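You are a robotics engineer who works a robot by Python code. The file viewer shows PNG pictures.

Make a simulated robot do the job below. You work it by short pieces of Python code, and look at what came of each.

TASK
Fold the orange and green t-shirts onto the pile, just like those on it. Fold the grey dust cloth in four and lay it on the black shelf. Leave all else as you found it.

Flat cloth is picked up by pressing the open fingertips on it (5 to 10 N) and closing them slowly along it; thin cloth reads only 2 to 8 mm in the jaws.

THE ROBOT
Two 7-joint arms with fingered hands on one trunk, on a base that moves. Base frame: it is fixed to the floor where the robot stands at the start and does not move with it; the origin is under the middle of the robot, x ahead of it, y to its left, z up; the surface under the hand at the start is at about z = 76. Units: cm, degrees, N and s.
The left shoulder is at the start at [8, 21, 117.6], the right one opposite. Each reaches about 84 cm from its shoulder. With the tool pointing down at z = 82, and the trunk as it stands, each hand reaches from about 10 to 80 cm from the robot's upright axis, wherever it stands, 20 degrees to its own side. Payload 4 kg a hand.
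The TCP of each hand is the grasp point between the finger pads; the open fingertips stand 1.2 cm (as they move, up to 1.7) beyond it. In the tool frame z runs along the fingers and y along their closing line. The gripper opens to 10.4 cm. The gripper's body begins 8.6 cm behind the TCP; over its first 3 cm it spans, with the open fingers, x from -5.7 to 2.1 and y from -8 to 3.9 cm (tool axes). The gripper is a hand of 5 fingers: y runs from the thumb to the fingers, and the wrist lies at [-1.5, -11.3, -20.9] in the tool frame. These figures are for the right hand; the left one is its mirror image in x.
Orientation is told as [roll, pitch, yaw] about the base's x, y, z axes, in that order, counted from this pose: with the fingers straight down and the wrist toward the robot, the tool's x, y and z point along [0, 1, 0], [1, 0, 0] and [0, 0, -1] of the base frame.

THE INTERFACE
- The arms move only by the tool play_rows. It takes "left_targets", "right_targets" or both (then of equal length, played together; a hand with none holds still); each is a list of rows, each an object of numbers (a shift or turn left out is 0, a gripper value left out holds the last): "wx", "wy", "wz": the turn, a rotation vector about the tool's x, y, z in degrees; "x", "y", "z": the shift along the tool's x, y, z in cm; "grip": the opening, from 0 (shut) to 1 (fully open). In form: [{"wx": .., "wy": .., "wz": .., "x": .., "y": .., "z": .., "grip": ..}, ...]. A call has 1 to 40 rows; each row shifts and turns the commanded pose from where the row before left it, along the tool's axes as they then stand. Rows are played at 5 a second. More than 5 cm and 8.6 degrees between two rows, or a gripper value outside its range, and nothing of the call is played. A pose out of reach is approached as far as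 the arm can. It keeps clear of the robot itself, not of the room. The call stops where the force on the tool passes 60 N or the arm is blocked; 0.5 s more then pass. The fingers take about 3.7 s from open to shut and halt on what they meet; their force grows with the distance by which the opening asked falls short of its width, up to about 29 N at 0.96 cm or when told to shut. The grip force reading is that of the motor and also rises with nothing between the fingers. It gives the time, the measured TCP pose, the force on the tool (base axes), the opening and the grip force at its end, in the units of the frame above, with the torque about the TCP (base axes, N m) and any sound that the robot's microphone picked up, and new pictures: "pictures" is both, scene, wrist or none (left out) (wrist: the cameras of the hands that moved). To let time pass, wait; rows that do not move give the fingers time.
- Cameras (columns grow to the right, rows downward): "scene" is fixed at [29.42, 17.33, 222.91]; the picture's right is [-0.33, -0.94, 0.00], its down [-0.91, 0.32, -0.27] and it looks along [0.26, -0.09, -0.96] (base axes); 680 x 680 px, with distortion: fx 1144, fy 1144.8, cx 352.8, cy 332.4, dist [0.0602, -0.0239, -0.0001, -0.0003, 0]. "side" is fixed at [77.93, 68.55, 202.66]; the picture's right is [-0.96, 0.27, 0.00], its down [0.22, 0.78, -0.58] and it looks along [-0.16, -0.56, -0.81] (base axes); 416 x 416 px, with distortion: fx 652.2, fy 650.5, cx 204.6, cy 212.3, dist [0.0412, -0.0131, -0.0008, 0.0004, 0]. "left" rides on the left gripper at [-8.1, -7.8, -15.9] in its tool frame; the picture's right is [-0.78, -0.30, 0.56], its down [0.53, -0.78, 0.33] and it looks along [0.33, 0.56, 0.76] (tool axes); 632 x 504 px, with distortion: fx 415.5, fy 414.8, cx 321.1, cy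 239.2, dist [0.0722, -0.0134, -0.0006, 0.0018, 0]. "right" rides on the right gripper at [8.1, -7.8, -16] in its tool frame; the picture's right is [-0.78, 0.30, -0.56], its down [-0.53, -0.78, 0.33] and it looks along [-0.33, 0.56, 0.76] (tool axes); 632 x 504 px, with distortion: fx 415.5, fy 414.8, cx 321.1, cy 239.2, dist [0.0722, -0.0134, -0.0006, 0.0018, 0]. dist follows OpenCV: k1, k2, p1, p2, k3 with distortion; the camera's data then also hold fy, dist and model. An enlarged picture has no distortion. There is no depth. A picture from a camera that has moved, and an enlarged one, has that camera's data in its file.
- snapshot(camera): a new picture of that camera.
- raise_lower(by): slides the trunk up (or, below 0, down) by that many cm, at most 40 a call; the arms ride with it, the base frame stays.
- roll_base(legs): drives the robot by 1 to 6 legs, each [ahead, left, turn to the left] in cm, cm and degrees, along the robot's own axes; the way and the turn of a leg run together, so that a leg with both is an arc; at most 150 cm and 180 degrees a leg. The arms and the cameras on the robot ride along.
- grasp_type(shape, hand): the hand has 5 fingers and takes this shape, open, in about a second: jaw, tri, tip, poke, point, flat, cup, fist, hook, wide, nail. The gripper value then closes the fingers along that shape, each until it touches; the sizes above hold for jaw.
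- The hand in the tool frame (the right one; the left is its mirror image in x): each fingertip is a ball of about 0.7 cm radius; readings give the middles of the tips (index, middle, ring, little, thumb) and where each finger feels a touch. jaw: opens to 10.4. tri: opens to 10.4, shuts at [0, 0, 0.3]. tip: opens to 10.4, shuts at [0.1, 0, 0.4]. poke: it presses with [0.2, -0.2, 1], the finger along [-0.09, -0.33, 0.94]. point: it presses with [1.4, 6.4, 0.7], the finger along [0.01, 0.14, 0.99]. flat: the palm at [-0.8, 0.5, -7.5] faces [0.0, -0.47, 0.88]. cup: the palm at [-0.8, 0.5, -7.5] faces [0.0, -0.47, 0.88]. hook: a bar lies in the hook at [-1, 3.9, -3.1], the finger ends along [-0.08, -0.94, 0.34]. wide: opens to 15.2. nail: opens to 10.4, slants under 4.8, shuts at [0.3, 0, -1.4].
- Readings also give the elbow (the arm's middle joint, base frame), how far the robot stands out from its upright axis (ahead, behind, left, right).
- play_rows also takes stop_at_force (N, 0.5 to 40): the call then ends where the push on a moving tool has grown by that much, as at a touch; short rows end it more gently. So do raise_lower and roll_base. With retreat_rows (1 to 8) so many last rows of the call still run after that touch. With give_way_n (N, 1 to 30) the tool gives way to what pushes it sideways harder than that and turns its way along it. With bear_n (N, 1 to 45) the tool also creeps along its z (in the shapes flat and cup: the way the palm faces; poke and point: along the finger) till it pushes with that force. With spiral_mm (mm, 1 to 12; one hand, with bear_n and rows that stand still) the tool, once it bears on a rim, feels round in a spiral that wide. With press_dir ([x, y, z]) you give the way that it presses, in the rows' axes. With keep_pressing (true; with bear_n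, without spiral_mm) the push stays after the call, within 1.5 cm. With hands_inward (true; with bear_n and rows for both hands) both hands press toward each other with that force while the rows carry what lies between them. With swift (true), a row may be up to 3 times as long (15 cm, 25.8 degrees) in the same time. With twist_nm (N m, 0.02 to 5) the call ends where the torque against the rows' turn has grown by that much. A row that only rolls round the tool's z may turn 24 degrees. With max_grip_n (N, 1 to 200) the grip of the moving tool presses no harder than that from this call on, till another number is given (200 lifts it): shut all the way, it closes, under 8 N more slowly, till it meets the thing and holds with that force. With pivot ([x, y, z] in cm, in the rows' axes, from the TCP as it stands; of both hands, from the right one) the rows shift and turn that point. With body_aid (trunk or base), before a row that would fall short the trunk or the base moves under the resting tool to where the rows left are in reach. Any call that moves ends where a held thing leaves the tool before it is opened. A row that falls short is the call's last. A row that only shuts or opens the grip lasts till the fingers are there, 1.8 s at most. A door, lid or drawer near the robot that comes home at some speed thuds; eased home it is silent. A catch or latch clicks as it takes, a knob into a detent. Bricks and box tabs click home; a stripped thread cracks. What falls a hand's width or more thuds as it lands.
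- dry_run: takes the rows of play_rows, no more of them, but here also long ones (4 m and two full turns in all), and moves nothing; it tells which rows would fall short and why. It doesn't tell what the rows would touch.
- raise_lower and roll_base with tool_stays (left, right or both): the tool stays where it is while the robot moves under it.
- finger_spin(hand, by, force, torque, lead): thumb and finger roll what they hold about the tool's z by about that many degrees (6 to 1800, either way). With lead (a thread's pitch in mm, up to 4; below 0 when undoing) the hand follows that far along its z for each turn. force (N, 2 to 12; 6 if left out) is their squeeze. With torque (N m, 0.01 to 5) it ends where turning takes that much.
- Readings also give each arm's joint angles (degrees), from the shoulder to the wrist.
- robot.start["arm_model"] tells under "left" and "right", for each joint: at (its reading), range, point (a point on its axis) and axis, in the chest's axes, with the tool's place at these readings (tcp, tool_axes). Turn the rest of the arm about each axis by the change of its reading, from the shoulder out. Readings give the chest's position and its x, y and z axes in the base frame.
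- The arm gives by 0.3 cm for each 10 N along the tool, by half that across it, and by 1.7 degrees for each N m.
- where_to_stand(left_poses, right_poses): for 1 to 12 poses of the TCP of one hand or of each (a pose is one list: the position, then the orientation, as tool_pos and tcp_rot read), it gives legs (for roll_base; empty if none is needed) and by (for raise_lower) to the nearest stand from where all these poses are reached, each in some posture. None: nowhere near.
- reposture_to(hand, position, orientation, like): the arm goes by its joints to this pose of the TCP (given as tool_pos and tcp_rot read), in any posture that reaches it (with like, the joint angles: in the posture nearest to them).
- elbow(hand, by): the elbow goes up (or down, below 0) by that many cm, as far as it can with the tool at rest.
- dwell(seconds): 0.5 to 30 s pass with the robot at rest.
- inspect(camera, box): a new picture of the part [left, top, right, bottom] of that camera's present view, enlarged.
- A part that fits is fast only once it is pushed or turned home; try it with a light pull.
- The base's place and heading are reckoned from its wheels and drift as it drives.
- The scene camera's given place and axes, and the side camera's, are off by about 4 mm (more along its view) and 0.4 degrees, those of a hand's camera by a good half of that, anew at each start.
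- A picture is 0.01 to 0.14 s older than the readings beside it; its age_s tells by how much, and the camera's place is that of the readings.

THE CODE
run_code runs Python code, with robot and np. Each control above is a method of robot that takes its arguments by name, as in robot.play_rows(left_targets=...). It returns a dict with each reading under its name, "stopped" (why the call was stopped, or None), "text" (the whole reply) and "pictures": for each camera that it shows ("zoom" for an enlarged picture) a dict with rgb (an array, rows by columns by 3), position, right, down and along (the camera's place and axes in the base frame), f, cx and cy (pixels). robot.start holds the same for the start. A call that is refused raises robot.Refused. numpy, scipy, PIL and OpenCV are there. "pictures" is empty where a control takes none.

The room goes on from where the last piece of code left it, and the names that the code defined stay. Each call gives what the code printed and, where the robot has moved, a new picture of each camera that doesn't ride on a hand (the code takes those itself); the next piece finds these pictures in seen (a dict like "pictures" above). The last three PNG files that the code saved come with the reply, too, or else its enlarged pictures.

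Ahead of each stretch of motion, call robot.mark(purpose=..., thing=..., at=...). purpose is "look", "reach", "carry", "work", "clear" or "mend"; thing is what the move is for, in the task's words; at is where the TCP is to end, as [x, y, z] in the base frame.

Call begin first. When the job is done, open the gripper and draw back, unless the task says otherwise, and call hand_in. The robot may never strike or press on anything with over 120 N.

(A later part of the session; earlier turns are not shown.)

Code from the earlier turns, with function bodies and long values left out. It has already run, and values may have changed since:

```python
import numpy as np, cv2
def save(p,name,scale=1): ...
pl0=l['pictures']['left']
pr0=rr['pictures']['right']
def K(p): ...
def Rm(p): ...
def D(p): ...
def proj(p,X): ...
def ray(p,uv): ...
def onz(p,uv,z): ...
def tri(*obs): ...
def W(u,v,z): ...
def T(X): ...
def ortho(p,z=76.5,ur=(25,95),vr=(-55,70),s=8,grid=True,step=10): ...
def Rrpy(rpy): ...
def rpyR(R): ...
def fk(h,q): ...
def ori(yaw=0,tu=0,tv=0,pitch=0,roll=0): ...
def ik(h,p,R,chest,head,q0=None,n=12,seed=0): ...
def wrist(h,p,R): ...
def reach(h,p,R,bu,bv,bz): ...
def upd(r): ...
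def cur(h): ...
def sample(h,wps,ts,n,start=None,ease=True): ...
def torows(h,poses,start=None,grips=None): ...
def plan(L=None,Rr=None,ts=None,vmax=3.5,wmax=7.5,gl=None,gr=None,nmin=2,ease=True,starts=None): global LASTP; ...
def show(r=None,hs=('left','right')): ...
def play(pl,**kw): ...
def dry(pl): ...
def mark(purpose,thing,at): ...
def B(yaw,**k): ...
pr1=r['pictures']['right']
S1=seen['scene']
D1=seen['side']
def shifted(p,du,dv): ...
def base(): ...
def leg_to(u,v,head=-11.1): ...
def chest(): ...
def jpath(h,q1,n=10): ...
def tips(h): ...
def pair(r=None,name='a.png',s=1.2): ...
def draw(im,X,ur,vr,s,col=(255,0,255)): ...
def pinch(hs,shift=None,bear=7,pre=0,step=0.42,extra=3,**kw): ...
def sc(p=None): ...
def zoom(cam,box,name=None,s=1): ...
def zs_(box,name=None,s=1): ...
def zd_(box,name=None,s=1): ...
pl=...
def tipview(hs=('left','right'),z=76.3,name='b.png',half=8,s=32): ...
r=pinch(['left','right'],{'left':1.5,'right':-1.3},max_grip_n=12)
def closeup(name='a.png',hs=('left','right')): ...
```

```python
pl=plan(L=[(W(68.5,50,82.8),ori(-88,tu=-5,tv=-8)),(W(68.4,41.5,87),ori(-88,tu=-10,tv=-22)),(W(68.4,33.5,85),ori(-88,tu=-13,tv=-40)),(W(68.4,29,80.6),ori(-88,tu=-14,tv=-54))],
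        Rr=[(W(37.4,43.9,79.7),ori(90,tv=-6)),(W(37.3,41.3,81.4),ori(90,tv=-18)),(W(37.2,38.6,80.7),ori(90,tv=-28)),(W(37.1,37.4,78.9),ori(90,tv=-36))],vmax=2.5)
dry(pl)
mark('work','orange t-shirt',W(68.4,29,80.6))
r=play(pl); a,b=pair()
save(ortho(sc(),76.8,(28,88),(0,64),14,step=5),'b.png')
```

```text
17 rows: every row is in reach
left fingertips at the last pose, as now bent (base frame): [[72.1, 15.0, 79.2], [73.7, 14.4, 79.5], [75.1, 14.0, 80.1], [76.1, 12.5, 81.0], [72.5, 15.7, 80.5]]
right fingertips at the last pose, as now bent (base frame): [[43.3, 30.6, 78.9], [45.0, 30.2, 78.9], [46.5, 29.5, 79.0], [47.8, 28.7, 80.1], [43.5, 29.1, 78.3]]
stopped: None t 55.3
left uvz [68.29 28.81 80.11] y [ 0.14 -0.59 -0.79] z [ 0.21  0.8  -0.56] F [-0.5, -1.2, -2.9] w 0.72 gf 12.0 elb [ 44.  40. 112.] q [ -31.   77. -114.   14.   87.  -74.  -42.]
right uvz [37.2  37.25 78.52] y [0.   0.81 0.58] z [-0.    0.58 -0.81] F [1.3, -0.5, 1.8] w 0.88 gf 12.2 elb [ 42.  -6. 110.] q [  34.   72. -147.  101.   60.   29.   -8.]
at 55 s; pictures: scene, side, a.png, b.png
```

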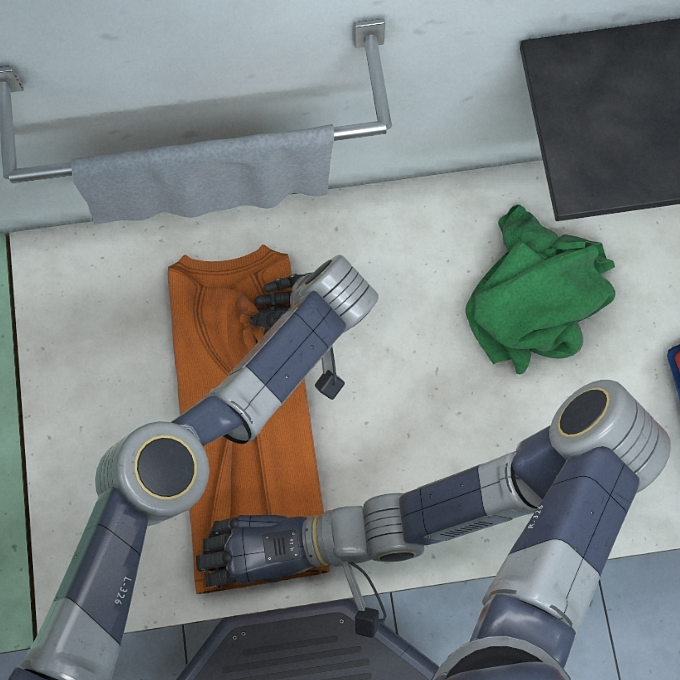

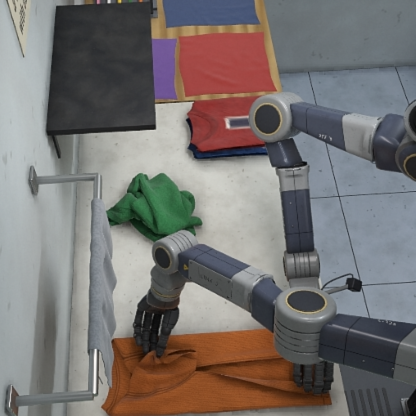

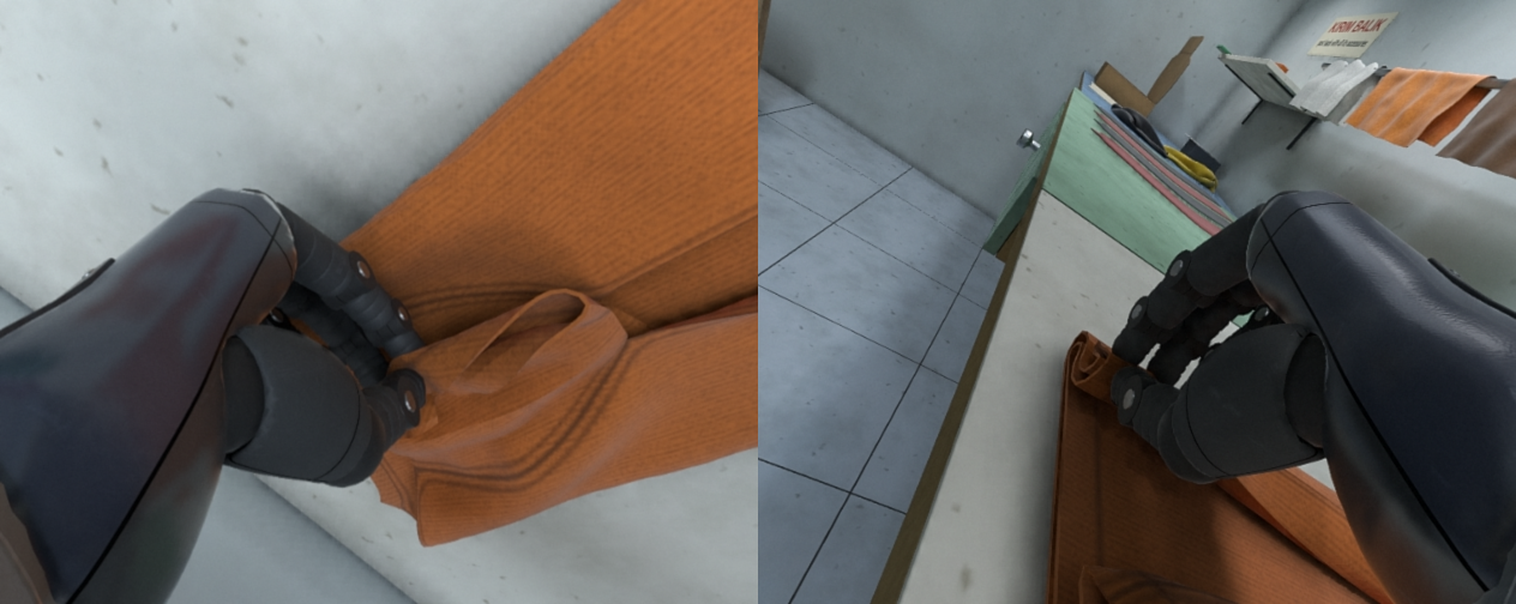

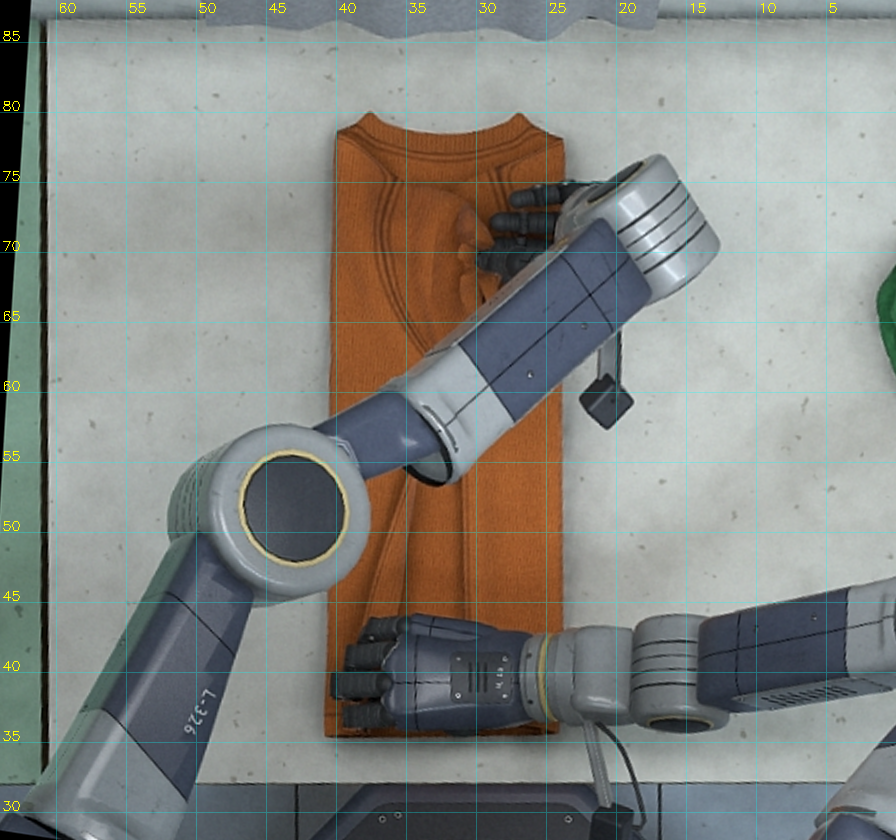

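```python
mark('work','orange t-shirt',W(68.3,29.8,80.3))
pl=plan(L=[(W(68.3,29.8,80.4),None)],Rr=[(W(37.2,37.7,78.8),None)],nmin=2)
pl['left_targets']+=[dict(grip=0.14),dict(grip=0.24),dict(grip=0.32),{}]
pl['right_targets']+=[dict(grip=0.14),dict(grip=0.22),dict(grip=0.27),{}]
r=play(pl); closeup()
zoom('side',[95,320,215,416],'c.png',2); zoom('side',[230,320,350,416],'b.png',2);
```

```text
stopped: None t 58.0
left uvz [68.26 29.85 80.44] y [ 0.14 -0.59 -0.79] z [ 0.21  0.8  -0.56] F [0.1, -0.3, -2.2] w 3.04 gf 0.0 elb [ 45.  41. 112.] q [ -27.   78. -114.   20.   86.  -74.  -40.]
right uvz [37.2  37.67 78.82] y [0.   0.81 0.58] z [-0.    0.58 -0.81] F [0.7, 0.6, 1.1] w 2.9 gf 0.0 elb [ 42.  -6. 110.] q [  34.   71. -146.  101.   60.   28.   -8.]
at 58 s; pictures: scene, side, a.png, c.png, b.png
```

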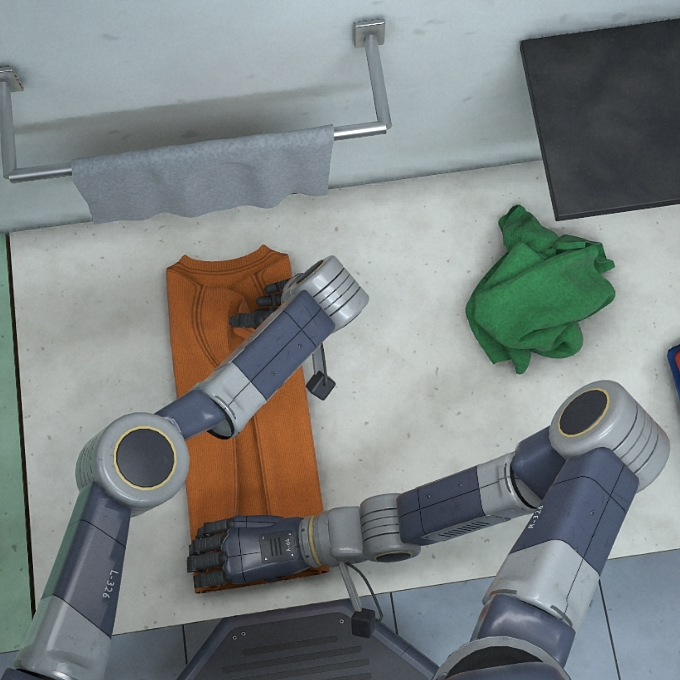

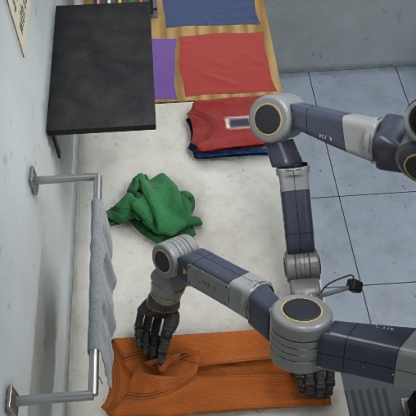

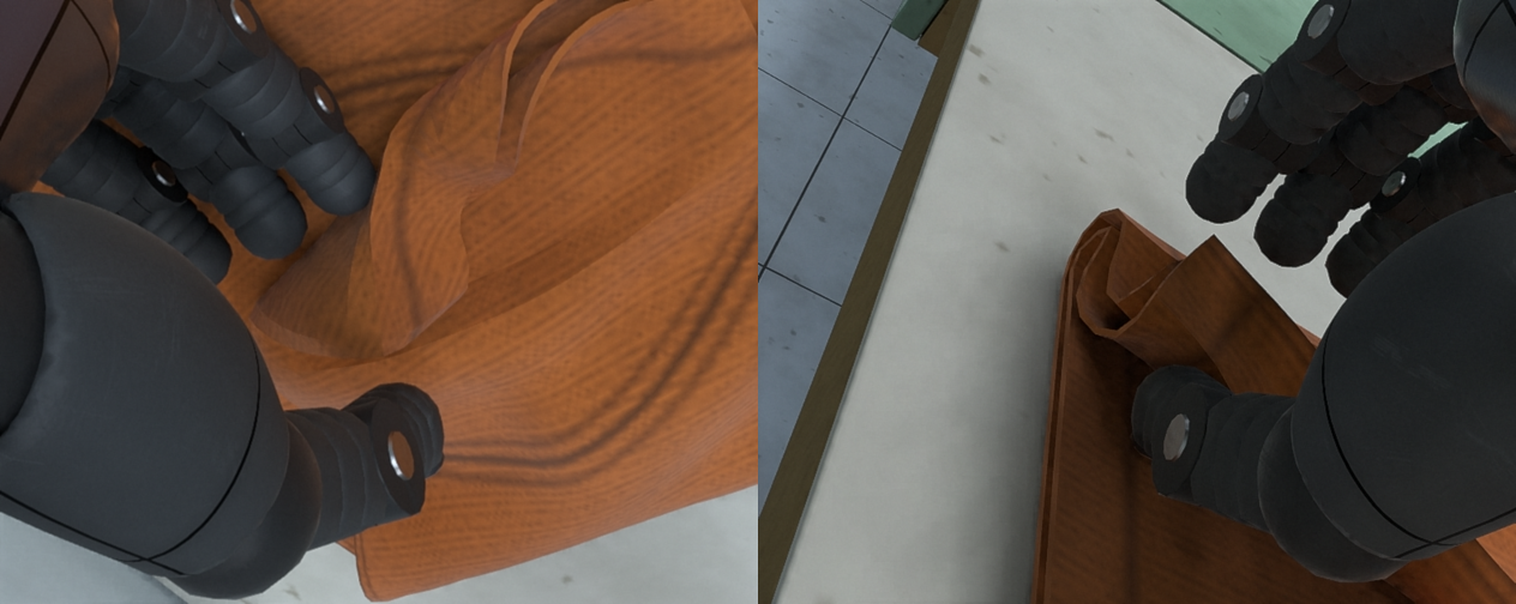

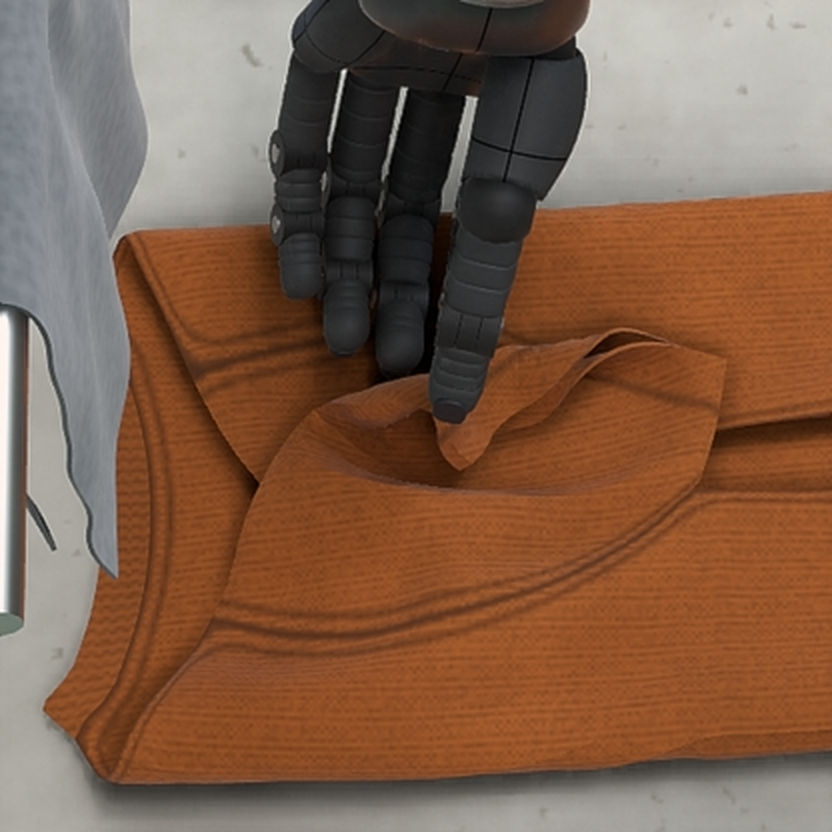

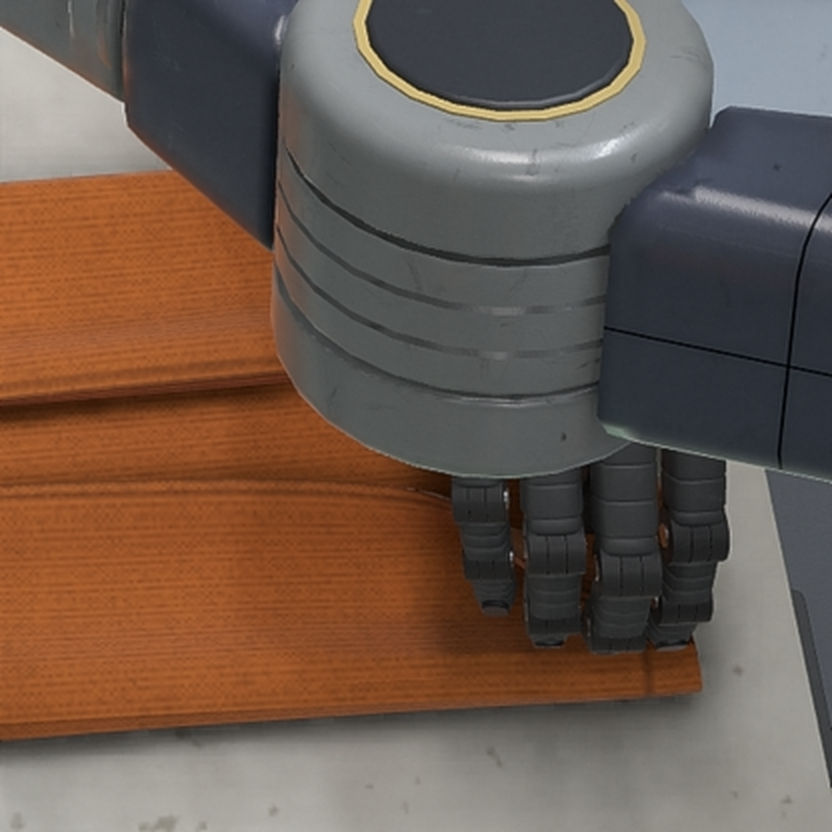

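```python
pl=plan(L=[(W(68.6,30.4,80.0),ori(-88,tu=-8,tv=-22)),(W(68.9,30.4,79.25),ori(-88,tu=-4,tv=5)),(W(69.2,26,79.3),ori(-88,tu=-4,tv=6)),(W(69.6,20,79.6),ori(-88,tu=-4,tv=6)),(W(68,19,84),ori(-80,tu=-4,tv=6))],
        Rr=[(W(37.3,36.5,78.8),ori(90,tv=-18)),(W(37.4,34.5,78.7),ori(90,tv=-2)),(W(37.4,31,78.9),ori(90,tv=0)),(W(38,26,81.5),ori(85,tv=0)),(W(42,18,84),ori(70,tv=0))],vmax=2.6,gl=0.46)
dry(pl)
mark('work','orange t-shirt',W(68,19,84))
r=play(pl)
zoom('side',[95,320,215,416],'c.png',2); zoom('side',[230,320,350,416],'b.png',2);
```

```text
25 rows: every row is in reach
left fingertips at the last pose, as now bent (base frame): [[69.8, 3.1, 83.8], [71.5, 3.1, 83.9], [73.0, 3.1, 84.4], [74.5, 3.1, 85.7], [70.5, 7.9, 83.4]]
right fingertips at the last pose, as now bent (base frame): [[45.3, 11.7, 83.6], [46.8, 10.9, 83.6], [48.1, 10.0, 83.9], [49.6, 9.5, 85.2], [43.6, 7.7, 83.7]]
stopped: None t 63.6
left uvz [68.   19.08 83.97] y [ 0.17 -0.98  0.11] z [ 0.06 -0.1  -0.99] F [0.3, 0.0, 0.2] w 4.59 gf 0.0 elb [ 47.  56. 109.] q [  0.  74. -91.  46. 110. -43. -50.]
right uvz [42.08 18.01 84.01] y [0.34 0.94 0.  ] z [ 0. -0. -1.] F [-1.8, 0.0, -0.5] w 2.9 gf 0.1 elb [ 27. -17. 118.] q [  70.   88. -124.  124.   80.  -27.  -19.]
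at 64 s; pictures: scene, side, c.png, b.png
```

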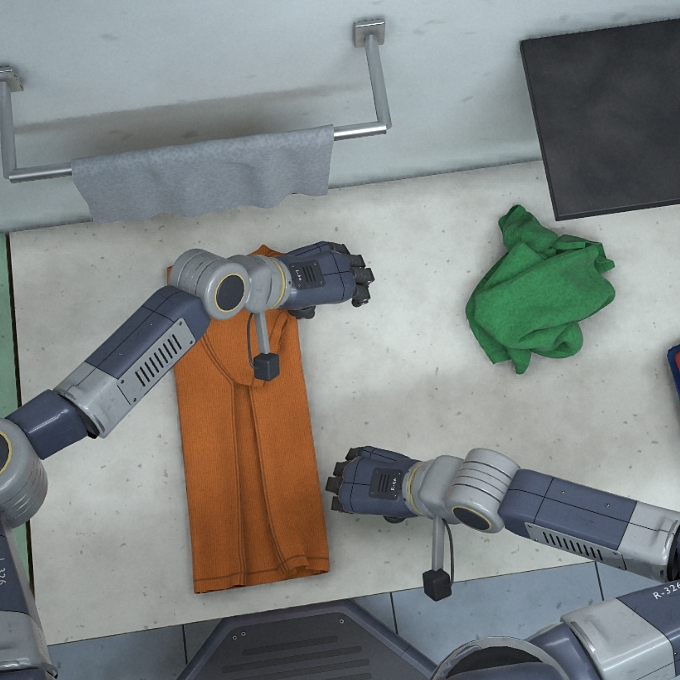

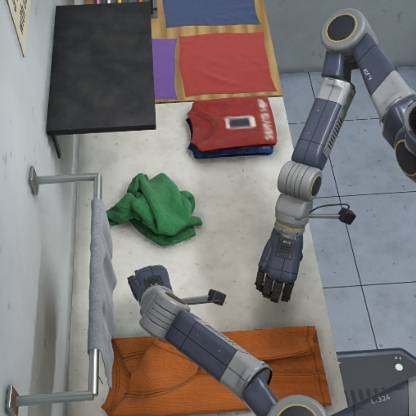

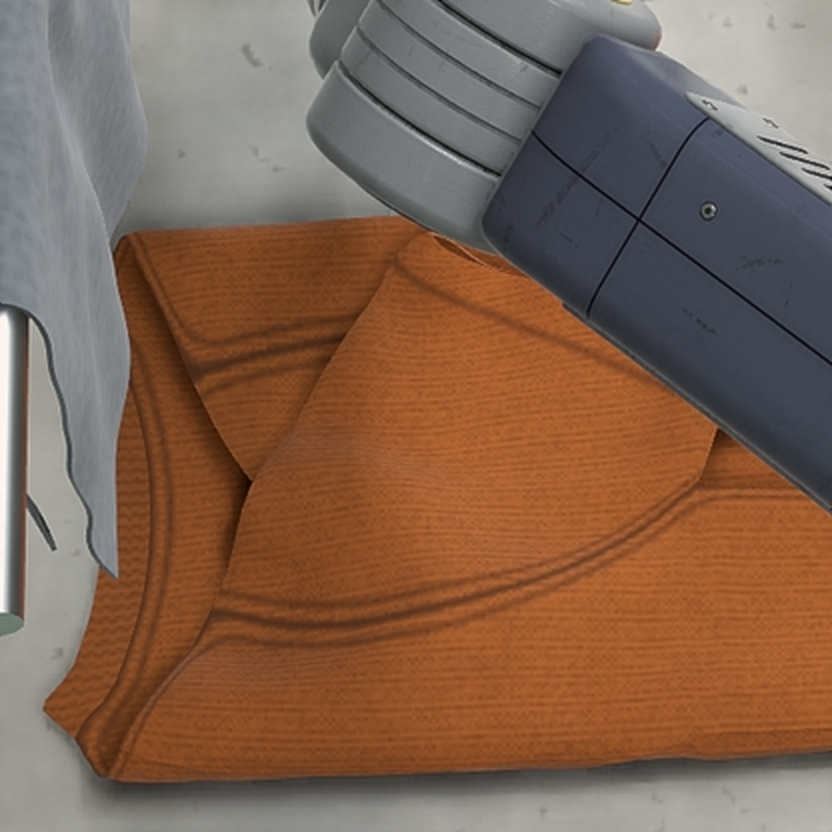

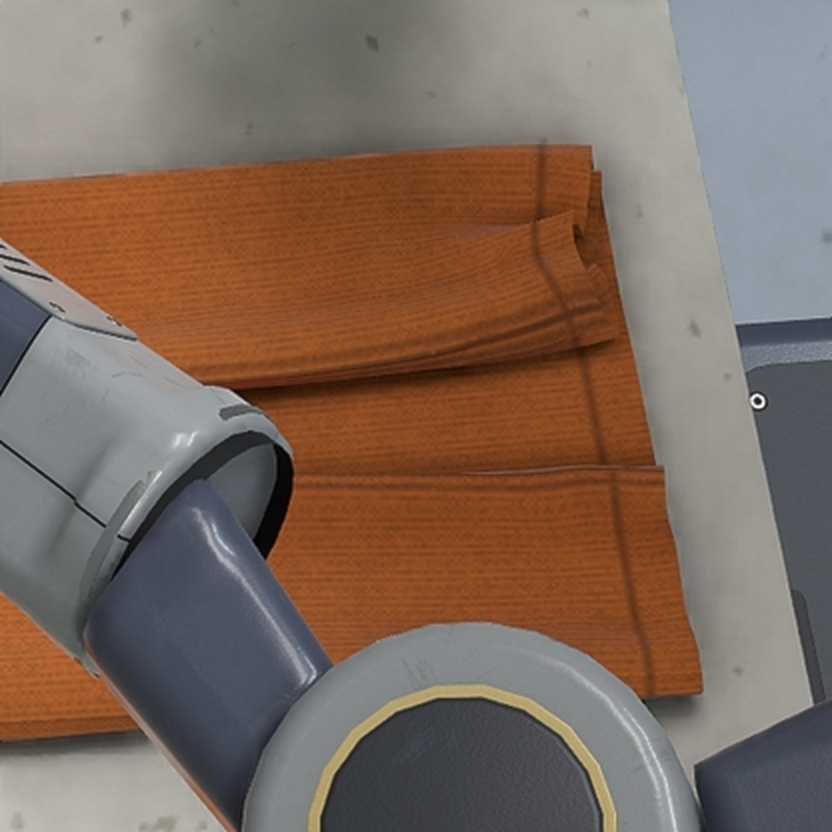

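```python
for nm,obs in [('dust R front bottom',[(S1,(328,193)),(pl0,(540,69)),(pr0,(95,119))]),('dust L front bottom',[(S1,(95,222)),(pl0,(329,177))]),('dust R back bottom',[(pr0,(113,106)),(pr1,(897/1.5,271/1.5))]),('dust R top',[(S1,(333,125)),(pr0,(145,24)),(D1,(98,199))]),('dust L top',[(S1,(72,160)),(pl0,(267,108)),(D1,(96,349))])]:
    X,e=tri(*obs); print(nm,T(X),e)
save(ortho(sc(),76.8,(28,88),(10,54),16,step=2),'b.png')
def HL(u,v,z,yaw=-30,tu=0,tv=4): return (W(u,v,z),ori(yaw,tu=tu,tv=tv))
def HR(u,v,z,yaw=30,tu=0,tv=-4): return (W(u,v,z),ori(yaw,tu=tu,tv=tv))
pl=plan(L=[HL(69,32,85,-55),HL(72,39.5,83),HL(75.5,38.3,78.5),HL(70,38.3,85,tu=-12),HL(57,38.3,89,tu=-25),HL(45,38.3,85,tu=-33),HL(39,38.3,80,tu=-38)],
        Rr=[HR(52,17,85,50),HR(69,23,83),HR(75.5,26,78.5),HR(70,26,85,tu=-12),HR(57,26,89,tu=-25),HR(45,26,85,tu=-33),HR(39,26,80,tu=-38)],vmax=4.5,wmax=8.5)
dry(pl);
```

```text
dust R front bottom [ 75.66  18.12 102.68] [0.18, 0.41, 0.28]
dust L front bottom [ 76.33  44.5  102.16] [0.02, 0.02]
dust R back bottom [ 77.41  17.84 104.47] [0.08, 0.08]
dust R top [ 76.29  17.08 117.6 ] [0.47, 0.26, 0.58]
dust L top [ 76.23  43.18 117.16] [0.67, 0.41, 0.69]
30 rows: right hand would fall short: row 26, 27, 28, 29, 30 (row 26: joint 3 at its end (1 is at the shoulder); short by 1.5 cm and 1.0 degrees; another posture of the arm reaches the last pose; with body_aid the robot looks for a place from which the rows are in reach)
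left fingertips at the last pose, as now bent (base frame): [[47.3, 27.6, 81.2], [48.3, 29.0, 81.6], [49.0, 30.3, 82.3], [49.2, 31.6, 83.7], [44.1, 32.0, 77.8]]
right fingertips at the last pose, as now bent (base frame): [[44.9, 19.3, 80.7], [45.3, 17.7, 81.1], [45.5, 16.3, 81.8], [45.3, 15.0, 83.3], [41.8, 17.3, 78.5]]
at 64 s; pictures: scene, side, b.png
```

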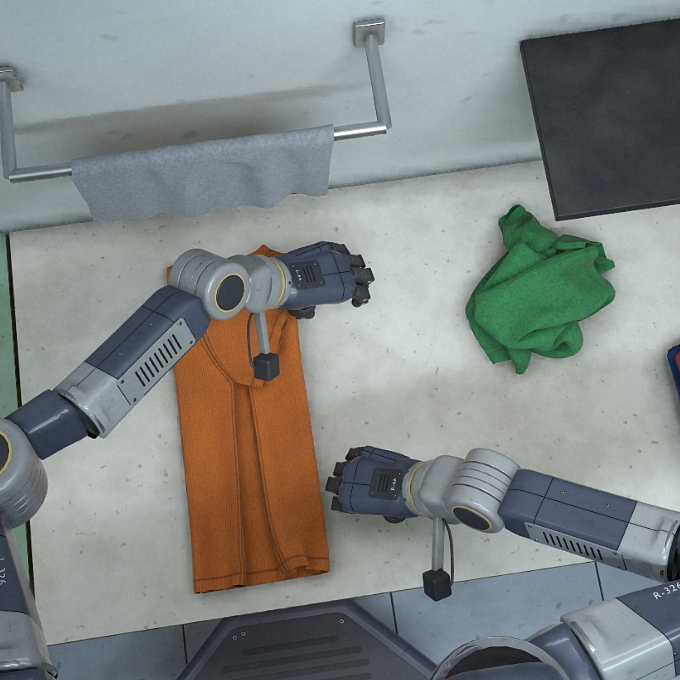

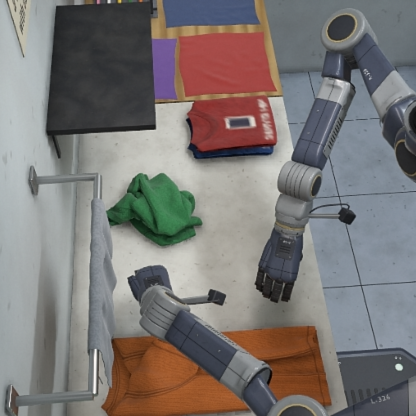

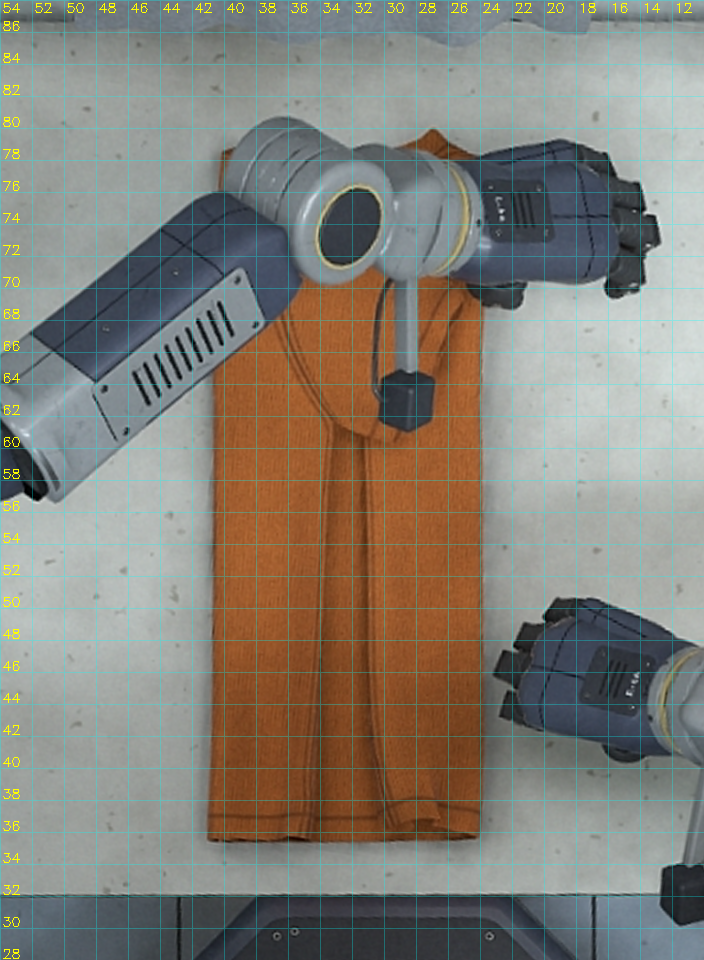

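```python
for du,tu in ((5,-38),(7,-42),(0,-25)):
    pl=plan(L=[HL(69+du,32,85,-55),HL(72+du,39.5,83),HL(75.7+du,38.5,77.5),HL(70+du,38.3,85,tu=tu*.3),HL(57+du,38.3,89,tu=tu*.65),HL(45+du,38.3,85,tu=tu*.85),HL(38.5+du,38.3,80,tu=tu),HL(30+du,38.3,79.5,tu=-5)],
        Rr=[HR(52+du,17,85,50),HR(69+du,23,83),HR(75.5+du,26,77.5),HR(70+du,26,85,tu=tu*.3),HR(57+du,26,89,tu=tu*.65),HR(45+du,26,85,tu=tu*.85),HR(38.5+du,26,80,tu=tu),HR(30+du,26,79.5,tu=-5)],vmax=4.5,wmax=8.5)
    print(du,tu); dry(pl)
```

```text
5 -38
34 rows: right hand would fall short: row 25, 26, 27 (row 25: joint 3 at its end (1 is at the shoulder); short by 0.7 cm and 0.0 degrees; another posture of the arm reaches the last pose; with body_aid the robot looks for a place from which the rows are in reach)
left fingertips at the last pose, as now bent (base frame): [[43.7, 28.3, 79.3], [44.8, 29.6, 79.3], [45.9, 30.8, 79.7], [46.9, 31.9, 80.9], [39.5, 32.9, 78.7]]
right fingertips at the last pose, as now bent (base frame): [[41.1, 20.1, 79.3], [41.7, 18.5, 79.3], [42.2, 17.0, 79.6], [42.8, 15.6, 80.9], [37.3, 18.2, 79.0]]
7 -42
36 rows: right hand would fall short: row 27, 28 (row 27: joint 3 at its end (1 is at the shoulder); short by 3.3 cm and 2.0 degrees; another posture of the arm reaches the last pose; with body_aid the robot looks for a place from which the rows are in reach)
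left fingertips at the last pose, as now bent (base frame): [[45.7, 27.9, 79.3], [46.8, 29.2, 79.3], [47.8, 30.4, 79.7], [48.9, 31.5, 80.9], [41.4, 32.5, 78.7]]
right fingertips at the last pose, as now bent (base frame): [[43.1, 19.8, 79.4], [43.7, 18.2, 79.3], [44.2, 16.6, 79.6], [44.8, 15.2, 80.9], [39.3, 17.8, 79.0]]
0 -25
33 rows: right hand would fall short: row 26, 27, 28 (row 26: joint 3 at its end (1 is at the shoulder); short by 1.1 cm and 0.0 degrees; another posture of the arm reaches the last pose; with body_aid the robot looks for a place from which the rows are in reach)
left fingertips at the last pose, as now bent (base frame): [[38.8, 29.2, 79.3], [39.9, 30.5, 79.3], [41.0, 31.7, 79.6], [42.0, 32.8, 80.8], [34.6, 33.9, 78.7]]
right fingertips at the last pose, as now bent (base frame): [[36.2, 21.1, 79.4], [36.8, 19.5, 79.3], [37.3, 18.0, 79.6], [37.9, 16.6, 80.9], [32.4, 19.1, 79.0]]
at 64 s; pictures: scene, side
```

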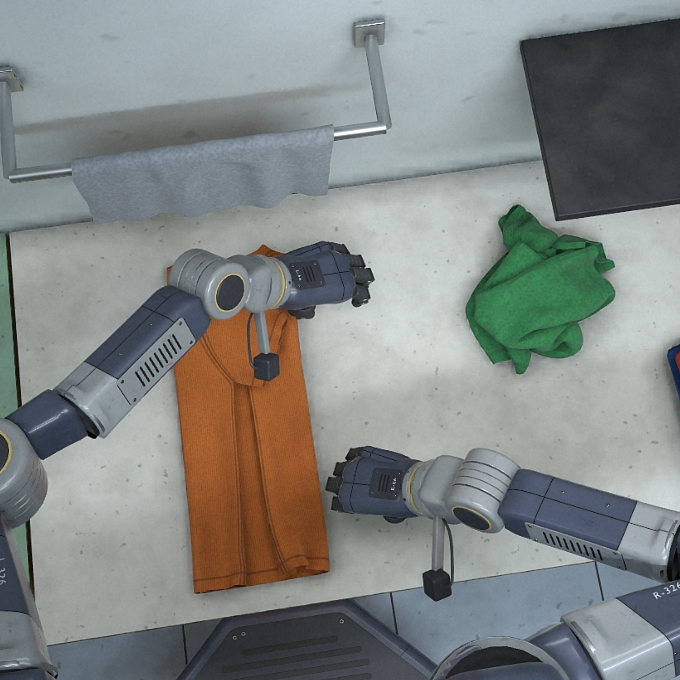

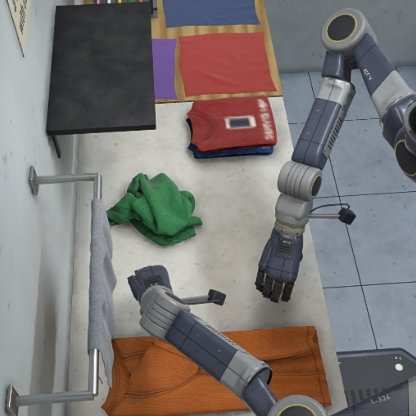

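```python
pl=plan(L=[HL(69,32,85,-55,tv=5),HL(72.5,39,82.5),HL(75.6,38.4,79.4)],Rr=[HR(53,17,85,50,tv=0),HR(70,23.5,83),HR(75.2,26,79.4)],vmax=4,gl=0.27)
dry(pl)
mark('reach','orange t-shirt',W(75.2,26,79.4))
r=play(pl); tipview(z=76.8); pair()
def foldpl(tu=-38,ue=38.5):
    return plan(L=[HL(70,38.3,85,tu=tu*.3),HL(57,38.3,89,tu=tu*.65),HL(45,38.3,85,tu=tu*.85),HL(ue,38.3,80,tu=tu)],
        Rr=[HR(70,26,85,tu=tu*.3),HR(57,26,89,tu=tu*.65),HR(45,26,85,tu=tu*.85),HR(ue,26,80,tu=tu)],vmax=4.5,wmax=8.5)
dry(foldpl());
```

```text
13 rows: every row is in reach
left fingertips at the last pose, as now bent (base frame): [[83.5, 20.5, 79.2], [84.7, 21.8, 79.1], [85.7, 23.0, 79.4], [86.9, 24.1, 80.5], [79.3, 25.2, 79.0]]
right fingertips at the last pose, as now bent (base frame): [[80.6, 12.4, 79.1], [81.1, 10.8, 79.0], [81.6, 9.3, 79.2], [82.4, 7.9, 80.4], [76.7, 10.5, 79.0]]
stopped: None t 67.3
left uvz [75.67 38.4  79.41] y [ 0.87 -0.5   0.04] z [ 0.   -0.07 -1.  ] F [-0.6, -0.2, -0.1] w 2.65 gf 0.0 elb [ 46.  65. 113.] q [  19.   80. -114.   55.   92.  -25.   11.]
right uvz [75.19 26.12 79.33] y [0.86 0.5  0.04] z [ 0.    0.07 -1.  ] F [-0.8, 0.4, 0.5] w 2.9 gf 0.1 elb [ 44.  -1. 109.] q [  22.   73. -102.   57.   78.  -32.   11.]
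12 rows: every row is in reach
left fingertips at the last pose, as now bent (base frame): [[46.2, 28.4, 80.7], [47.2, 29.7, 81.1], [47.9, 31.0, 81.9], [48.2, 32.3, 83.3], [44.1, 31.4, 78.4]]
right fingertips at the last pose, as now bent (base frame): [[44.5, 19.5, 80.9], [44.9, 17.9, 81.3], [45.0, 16.4, 81.9], [44.8, 15.1, 83.5], [41.3, 17.4, 78.7]]
at 67 s; pictures: scene, side, b.png, a.png
```

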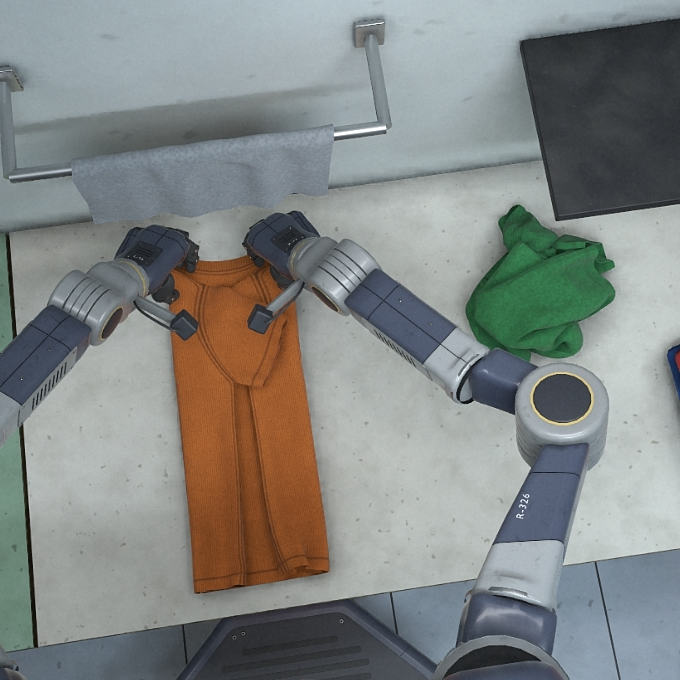

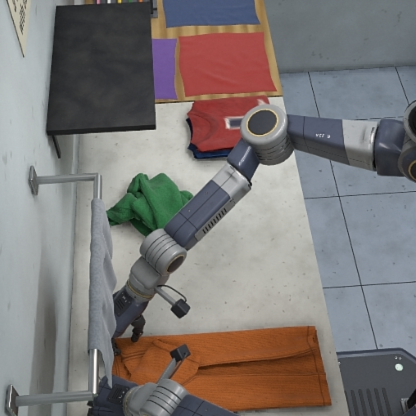

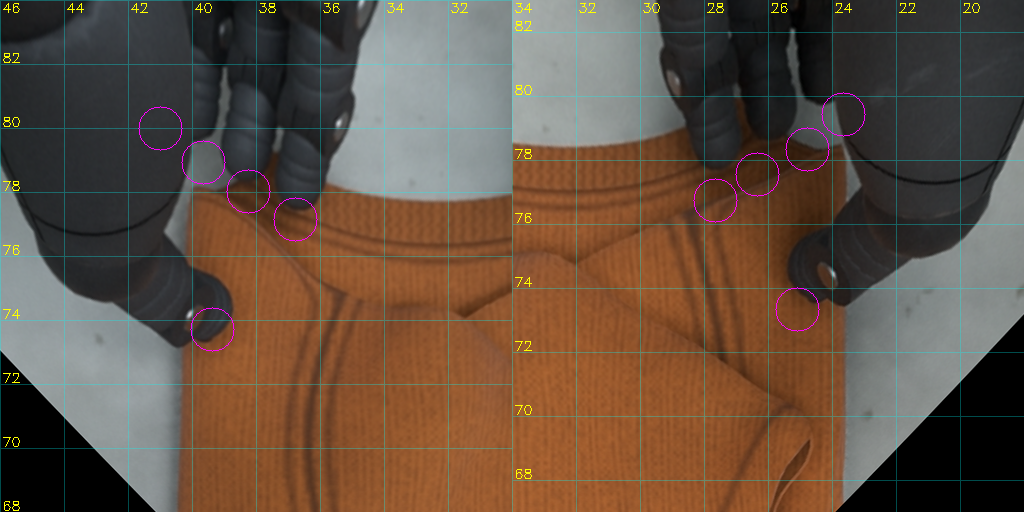

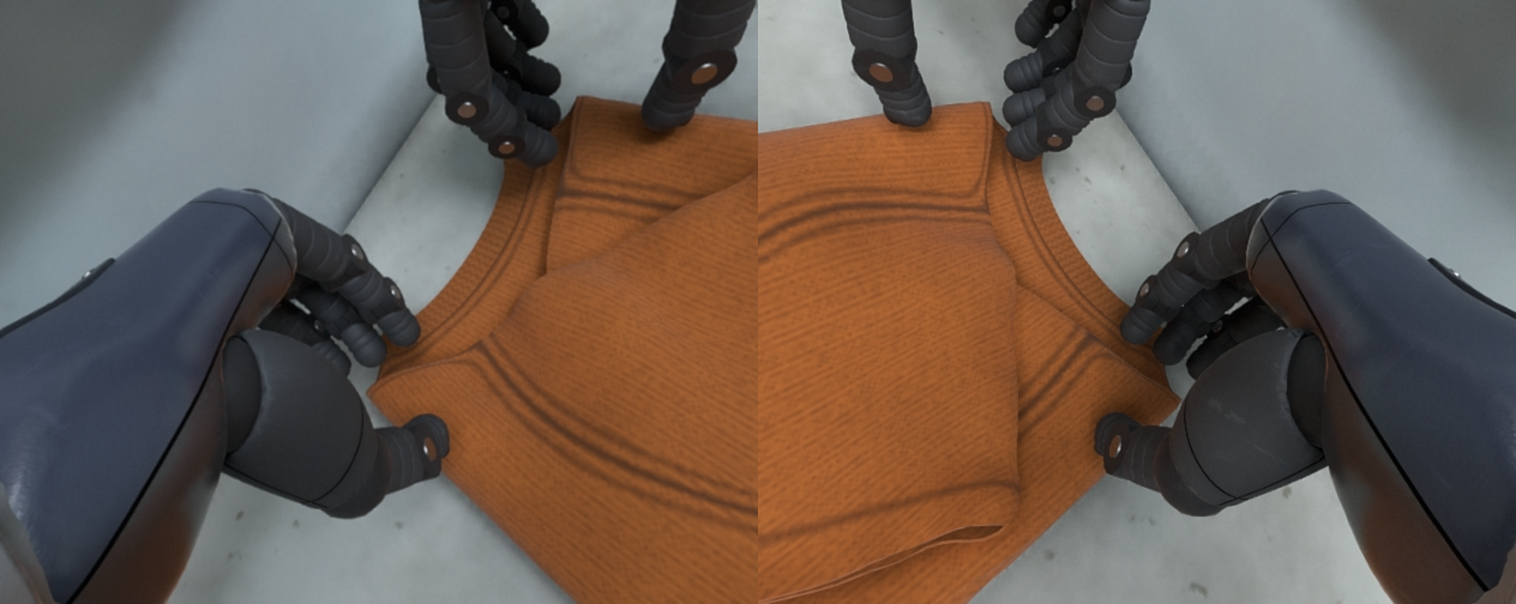

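```python
def press(targets,bear=7,n=4,**kw):
    rows={}
    for h,X in targets.items():
        p,R=cur(h); d=R.T@(X-p); k=max(1,int(np.ceil(np.linalg.norm(d)/0.8)))
        rows[h]=[dict(x=float(d[0]/k),y=float(d[1]/k),z=float(d[2]/k)) for _ in range(k)]
    m=max(len(v) for v in rows.values())+n
    r=upd(robot.play_rows(**{h+'_targets':v+[{}]*(m-len(v)) for h,v in rows.items()},bear_n=bear,**kw)); show(r,list(targets)); return r
mark('work','orange t-shirt',W(74.7,25.5,77.4))
press({'left':W(75.7,38.3,78.3),'right':W(75.7,26.1,78.3)},max_grip_n=12)
r=pinch(['left','right'],{'left':-1.0,'right':-1.1},max_grip_n=12); a,b=pair()
```

```text
stopped: None t 68.8
left uvz [75.72 38.18 77.54] y [ 0.87 -0.5   0.04] z [ 0.   -0.07 -1.  ] F [-0.4, 1.0, 6.6] w 2.74 gf 0.0 elb [ 46.  64. 112.] q [  17.   77. -114.   51.   92.  -24.    8.]
right uvz [75.69 26.2  77.57] y [0.86 0.5  0.04] z [ 0.    0.07 -1.  ] F [-1.8, -1.4, 8.1] w 2.93 gf 0.1 elb [ 44.  -0. 108.] q [  20.   71. -101.   52.   80.  -31.    7.]
stopped: None t 71.1
left uvz [75.03 38.58 77.23] y [ 0.87 -0.5   0.05] z [ 0.01 -0.08 -1.  ] F [2.1, -1.8, 8.7] w 1.08 gf 12.0 elb [ 46.  65. 112.] q [  19.   77. -115.   54.   90.  -23.   12.]
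right uvz [74.87 25.78 77.24] y [0.86 0.5  0.05] z [ 0.01  0.08 -1.  ] F [1.6, 1.2, 7.8] w 1.28 gf 12.0 elb [ 44.  -1. 108.] q [  22.   70. -102.   55.   77.  -30.   10.]
left [[-0.56, 1.02, 0.32], [0.94, 1.25, 0.25], [2.72, 0.74, -0.01], [4.25, 0.87, -1.21], [-0.15, -0.48, 0.04]] {}
right [[0.57, 1.13, 0.33], [-1.08, 1.29, 0.27], [-2.85, 0.92, 0.14], [-4.26, 0.98, -1.23], [0.13, -0.36, 0.01]] {}
at 71 s; pictures: scene, side, a.png
```

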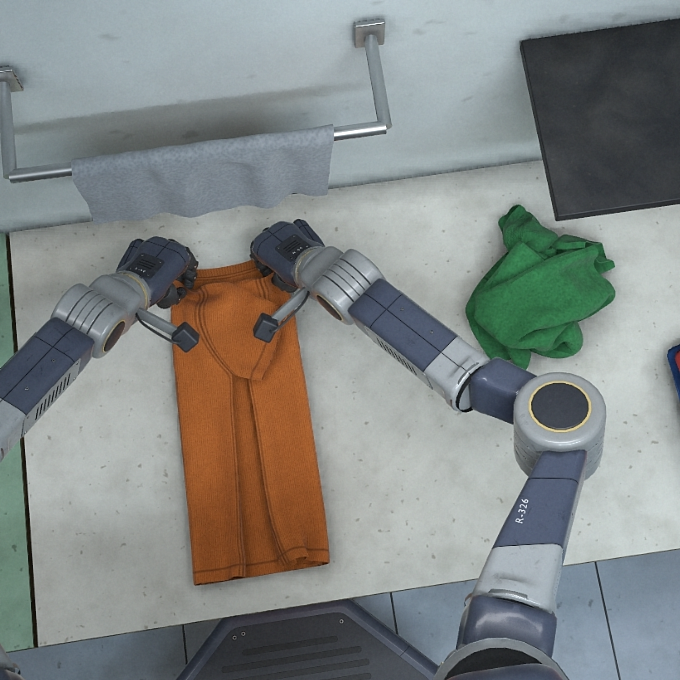

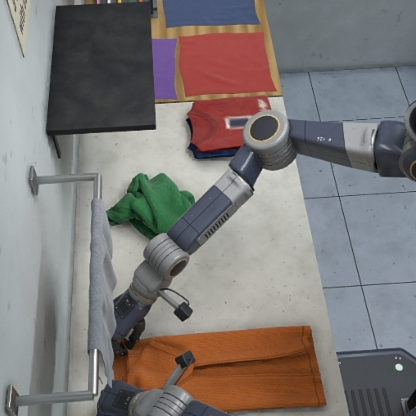

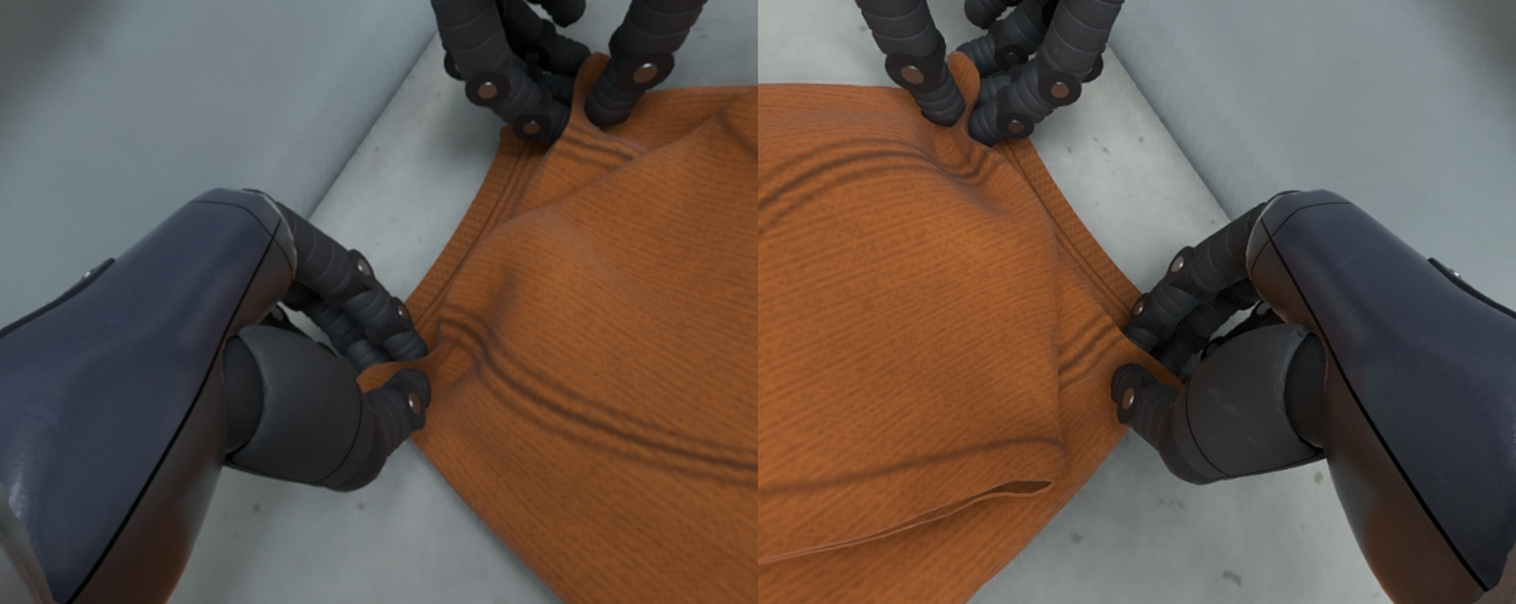

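```python
tu=-40
pl=plan(L=[HL(70.5,38.7,84,tu=tu*.25),HL(58,38.8,88,tu=tu*.62),HL(47,38.9,85,tu=tu*.88),HL(41.8,38.9,80.3,tu=tu)],
        Rr=[HR(70.4,25.8,84,tu=tu*.25),HR(57.9,25.9,88,tu=tu*.62),HR(46.9,26,85,tu=tu*.88),HR(41.7,26.0,80.3,tu=tu)],vmax=4,wmax=8)
r=dry(pl)
if 'every row' in r['text']:
    mark('work','orange t-shirt',W(41.7,26,80.3))
    r=play(pl); a,b=pair()
    save(ortho(sc(),77.3,(28,70),(14,50),20,step=2),'b.png'); zoom('side',[170,290,350,416],'c.png',2);
```

```text
14 rows: every row is in reach
left fingertips at the last pose, as now bent (base frame): [[48.7, 29.2, 80.3], [49.8, 30.3, 80.8], [50.3, 32.0, 81.2], [50.6, 33.4, 82.7], [48.0, 30.5, 79.8]]
right fingertips at the last pose, as now bent (base frame): [[46.7, 18.4, 80.4], [47.2, 16.9, 81.0], [47.2, 15.2, 81.4], [46.8, 13.9, 82.8], [45.5, 17.6, 80.0]]
stopped: None t 78.3
left uvz [41.62 39.02 80.17] y [ 0.66 -0.48  0.58] z [ 0.64 -0.06 -0.77] F [0.8, 0.6, -2.1] w 0.56 gf 12.1 elb [-4. 60. 99.] q [-15. -48. -12. 116.  36.   8. -60.]
right uvz [41.55 25.99 80.14] y [0.66 0.48 0.58] z [ 0.63  0.06 -0.77] F [2.1, 0.1, -0.1] w 0.81 gf 12.2 elb [-5.  6. 99.] q [-11. -48. -14. 116.  28.   7. -54.]
at 78 s; pictures: scene, side, a.png, b.png, c.png
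```

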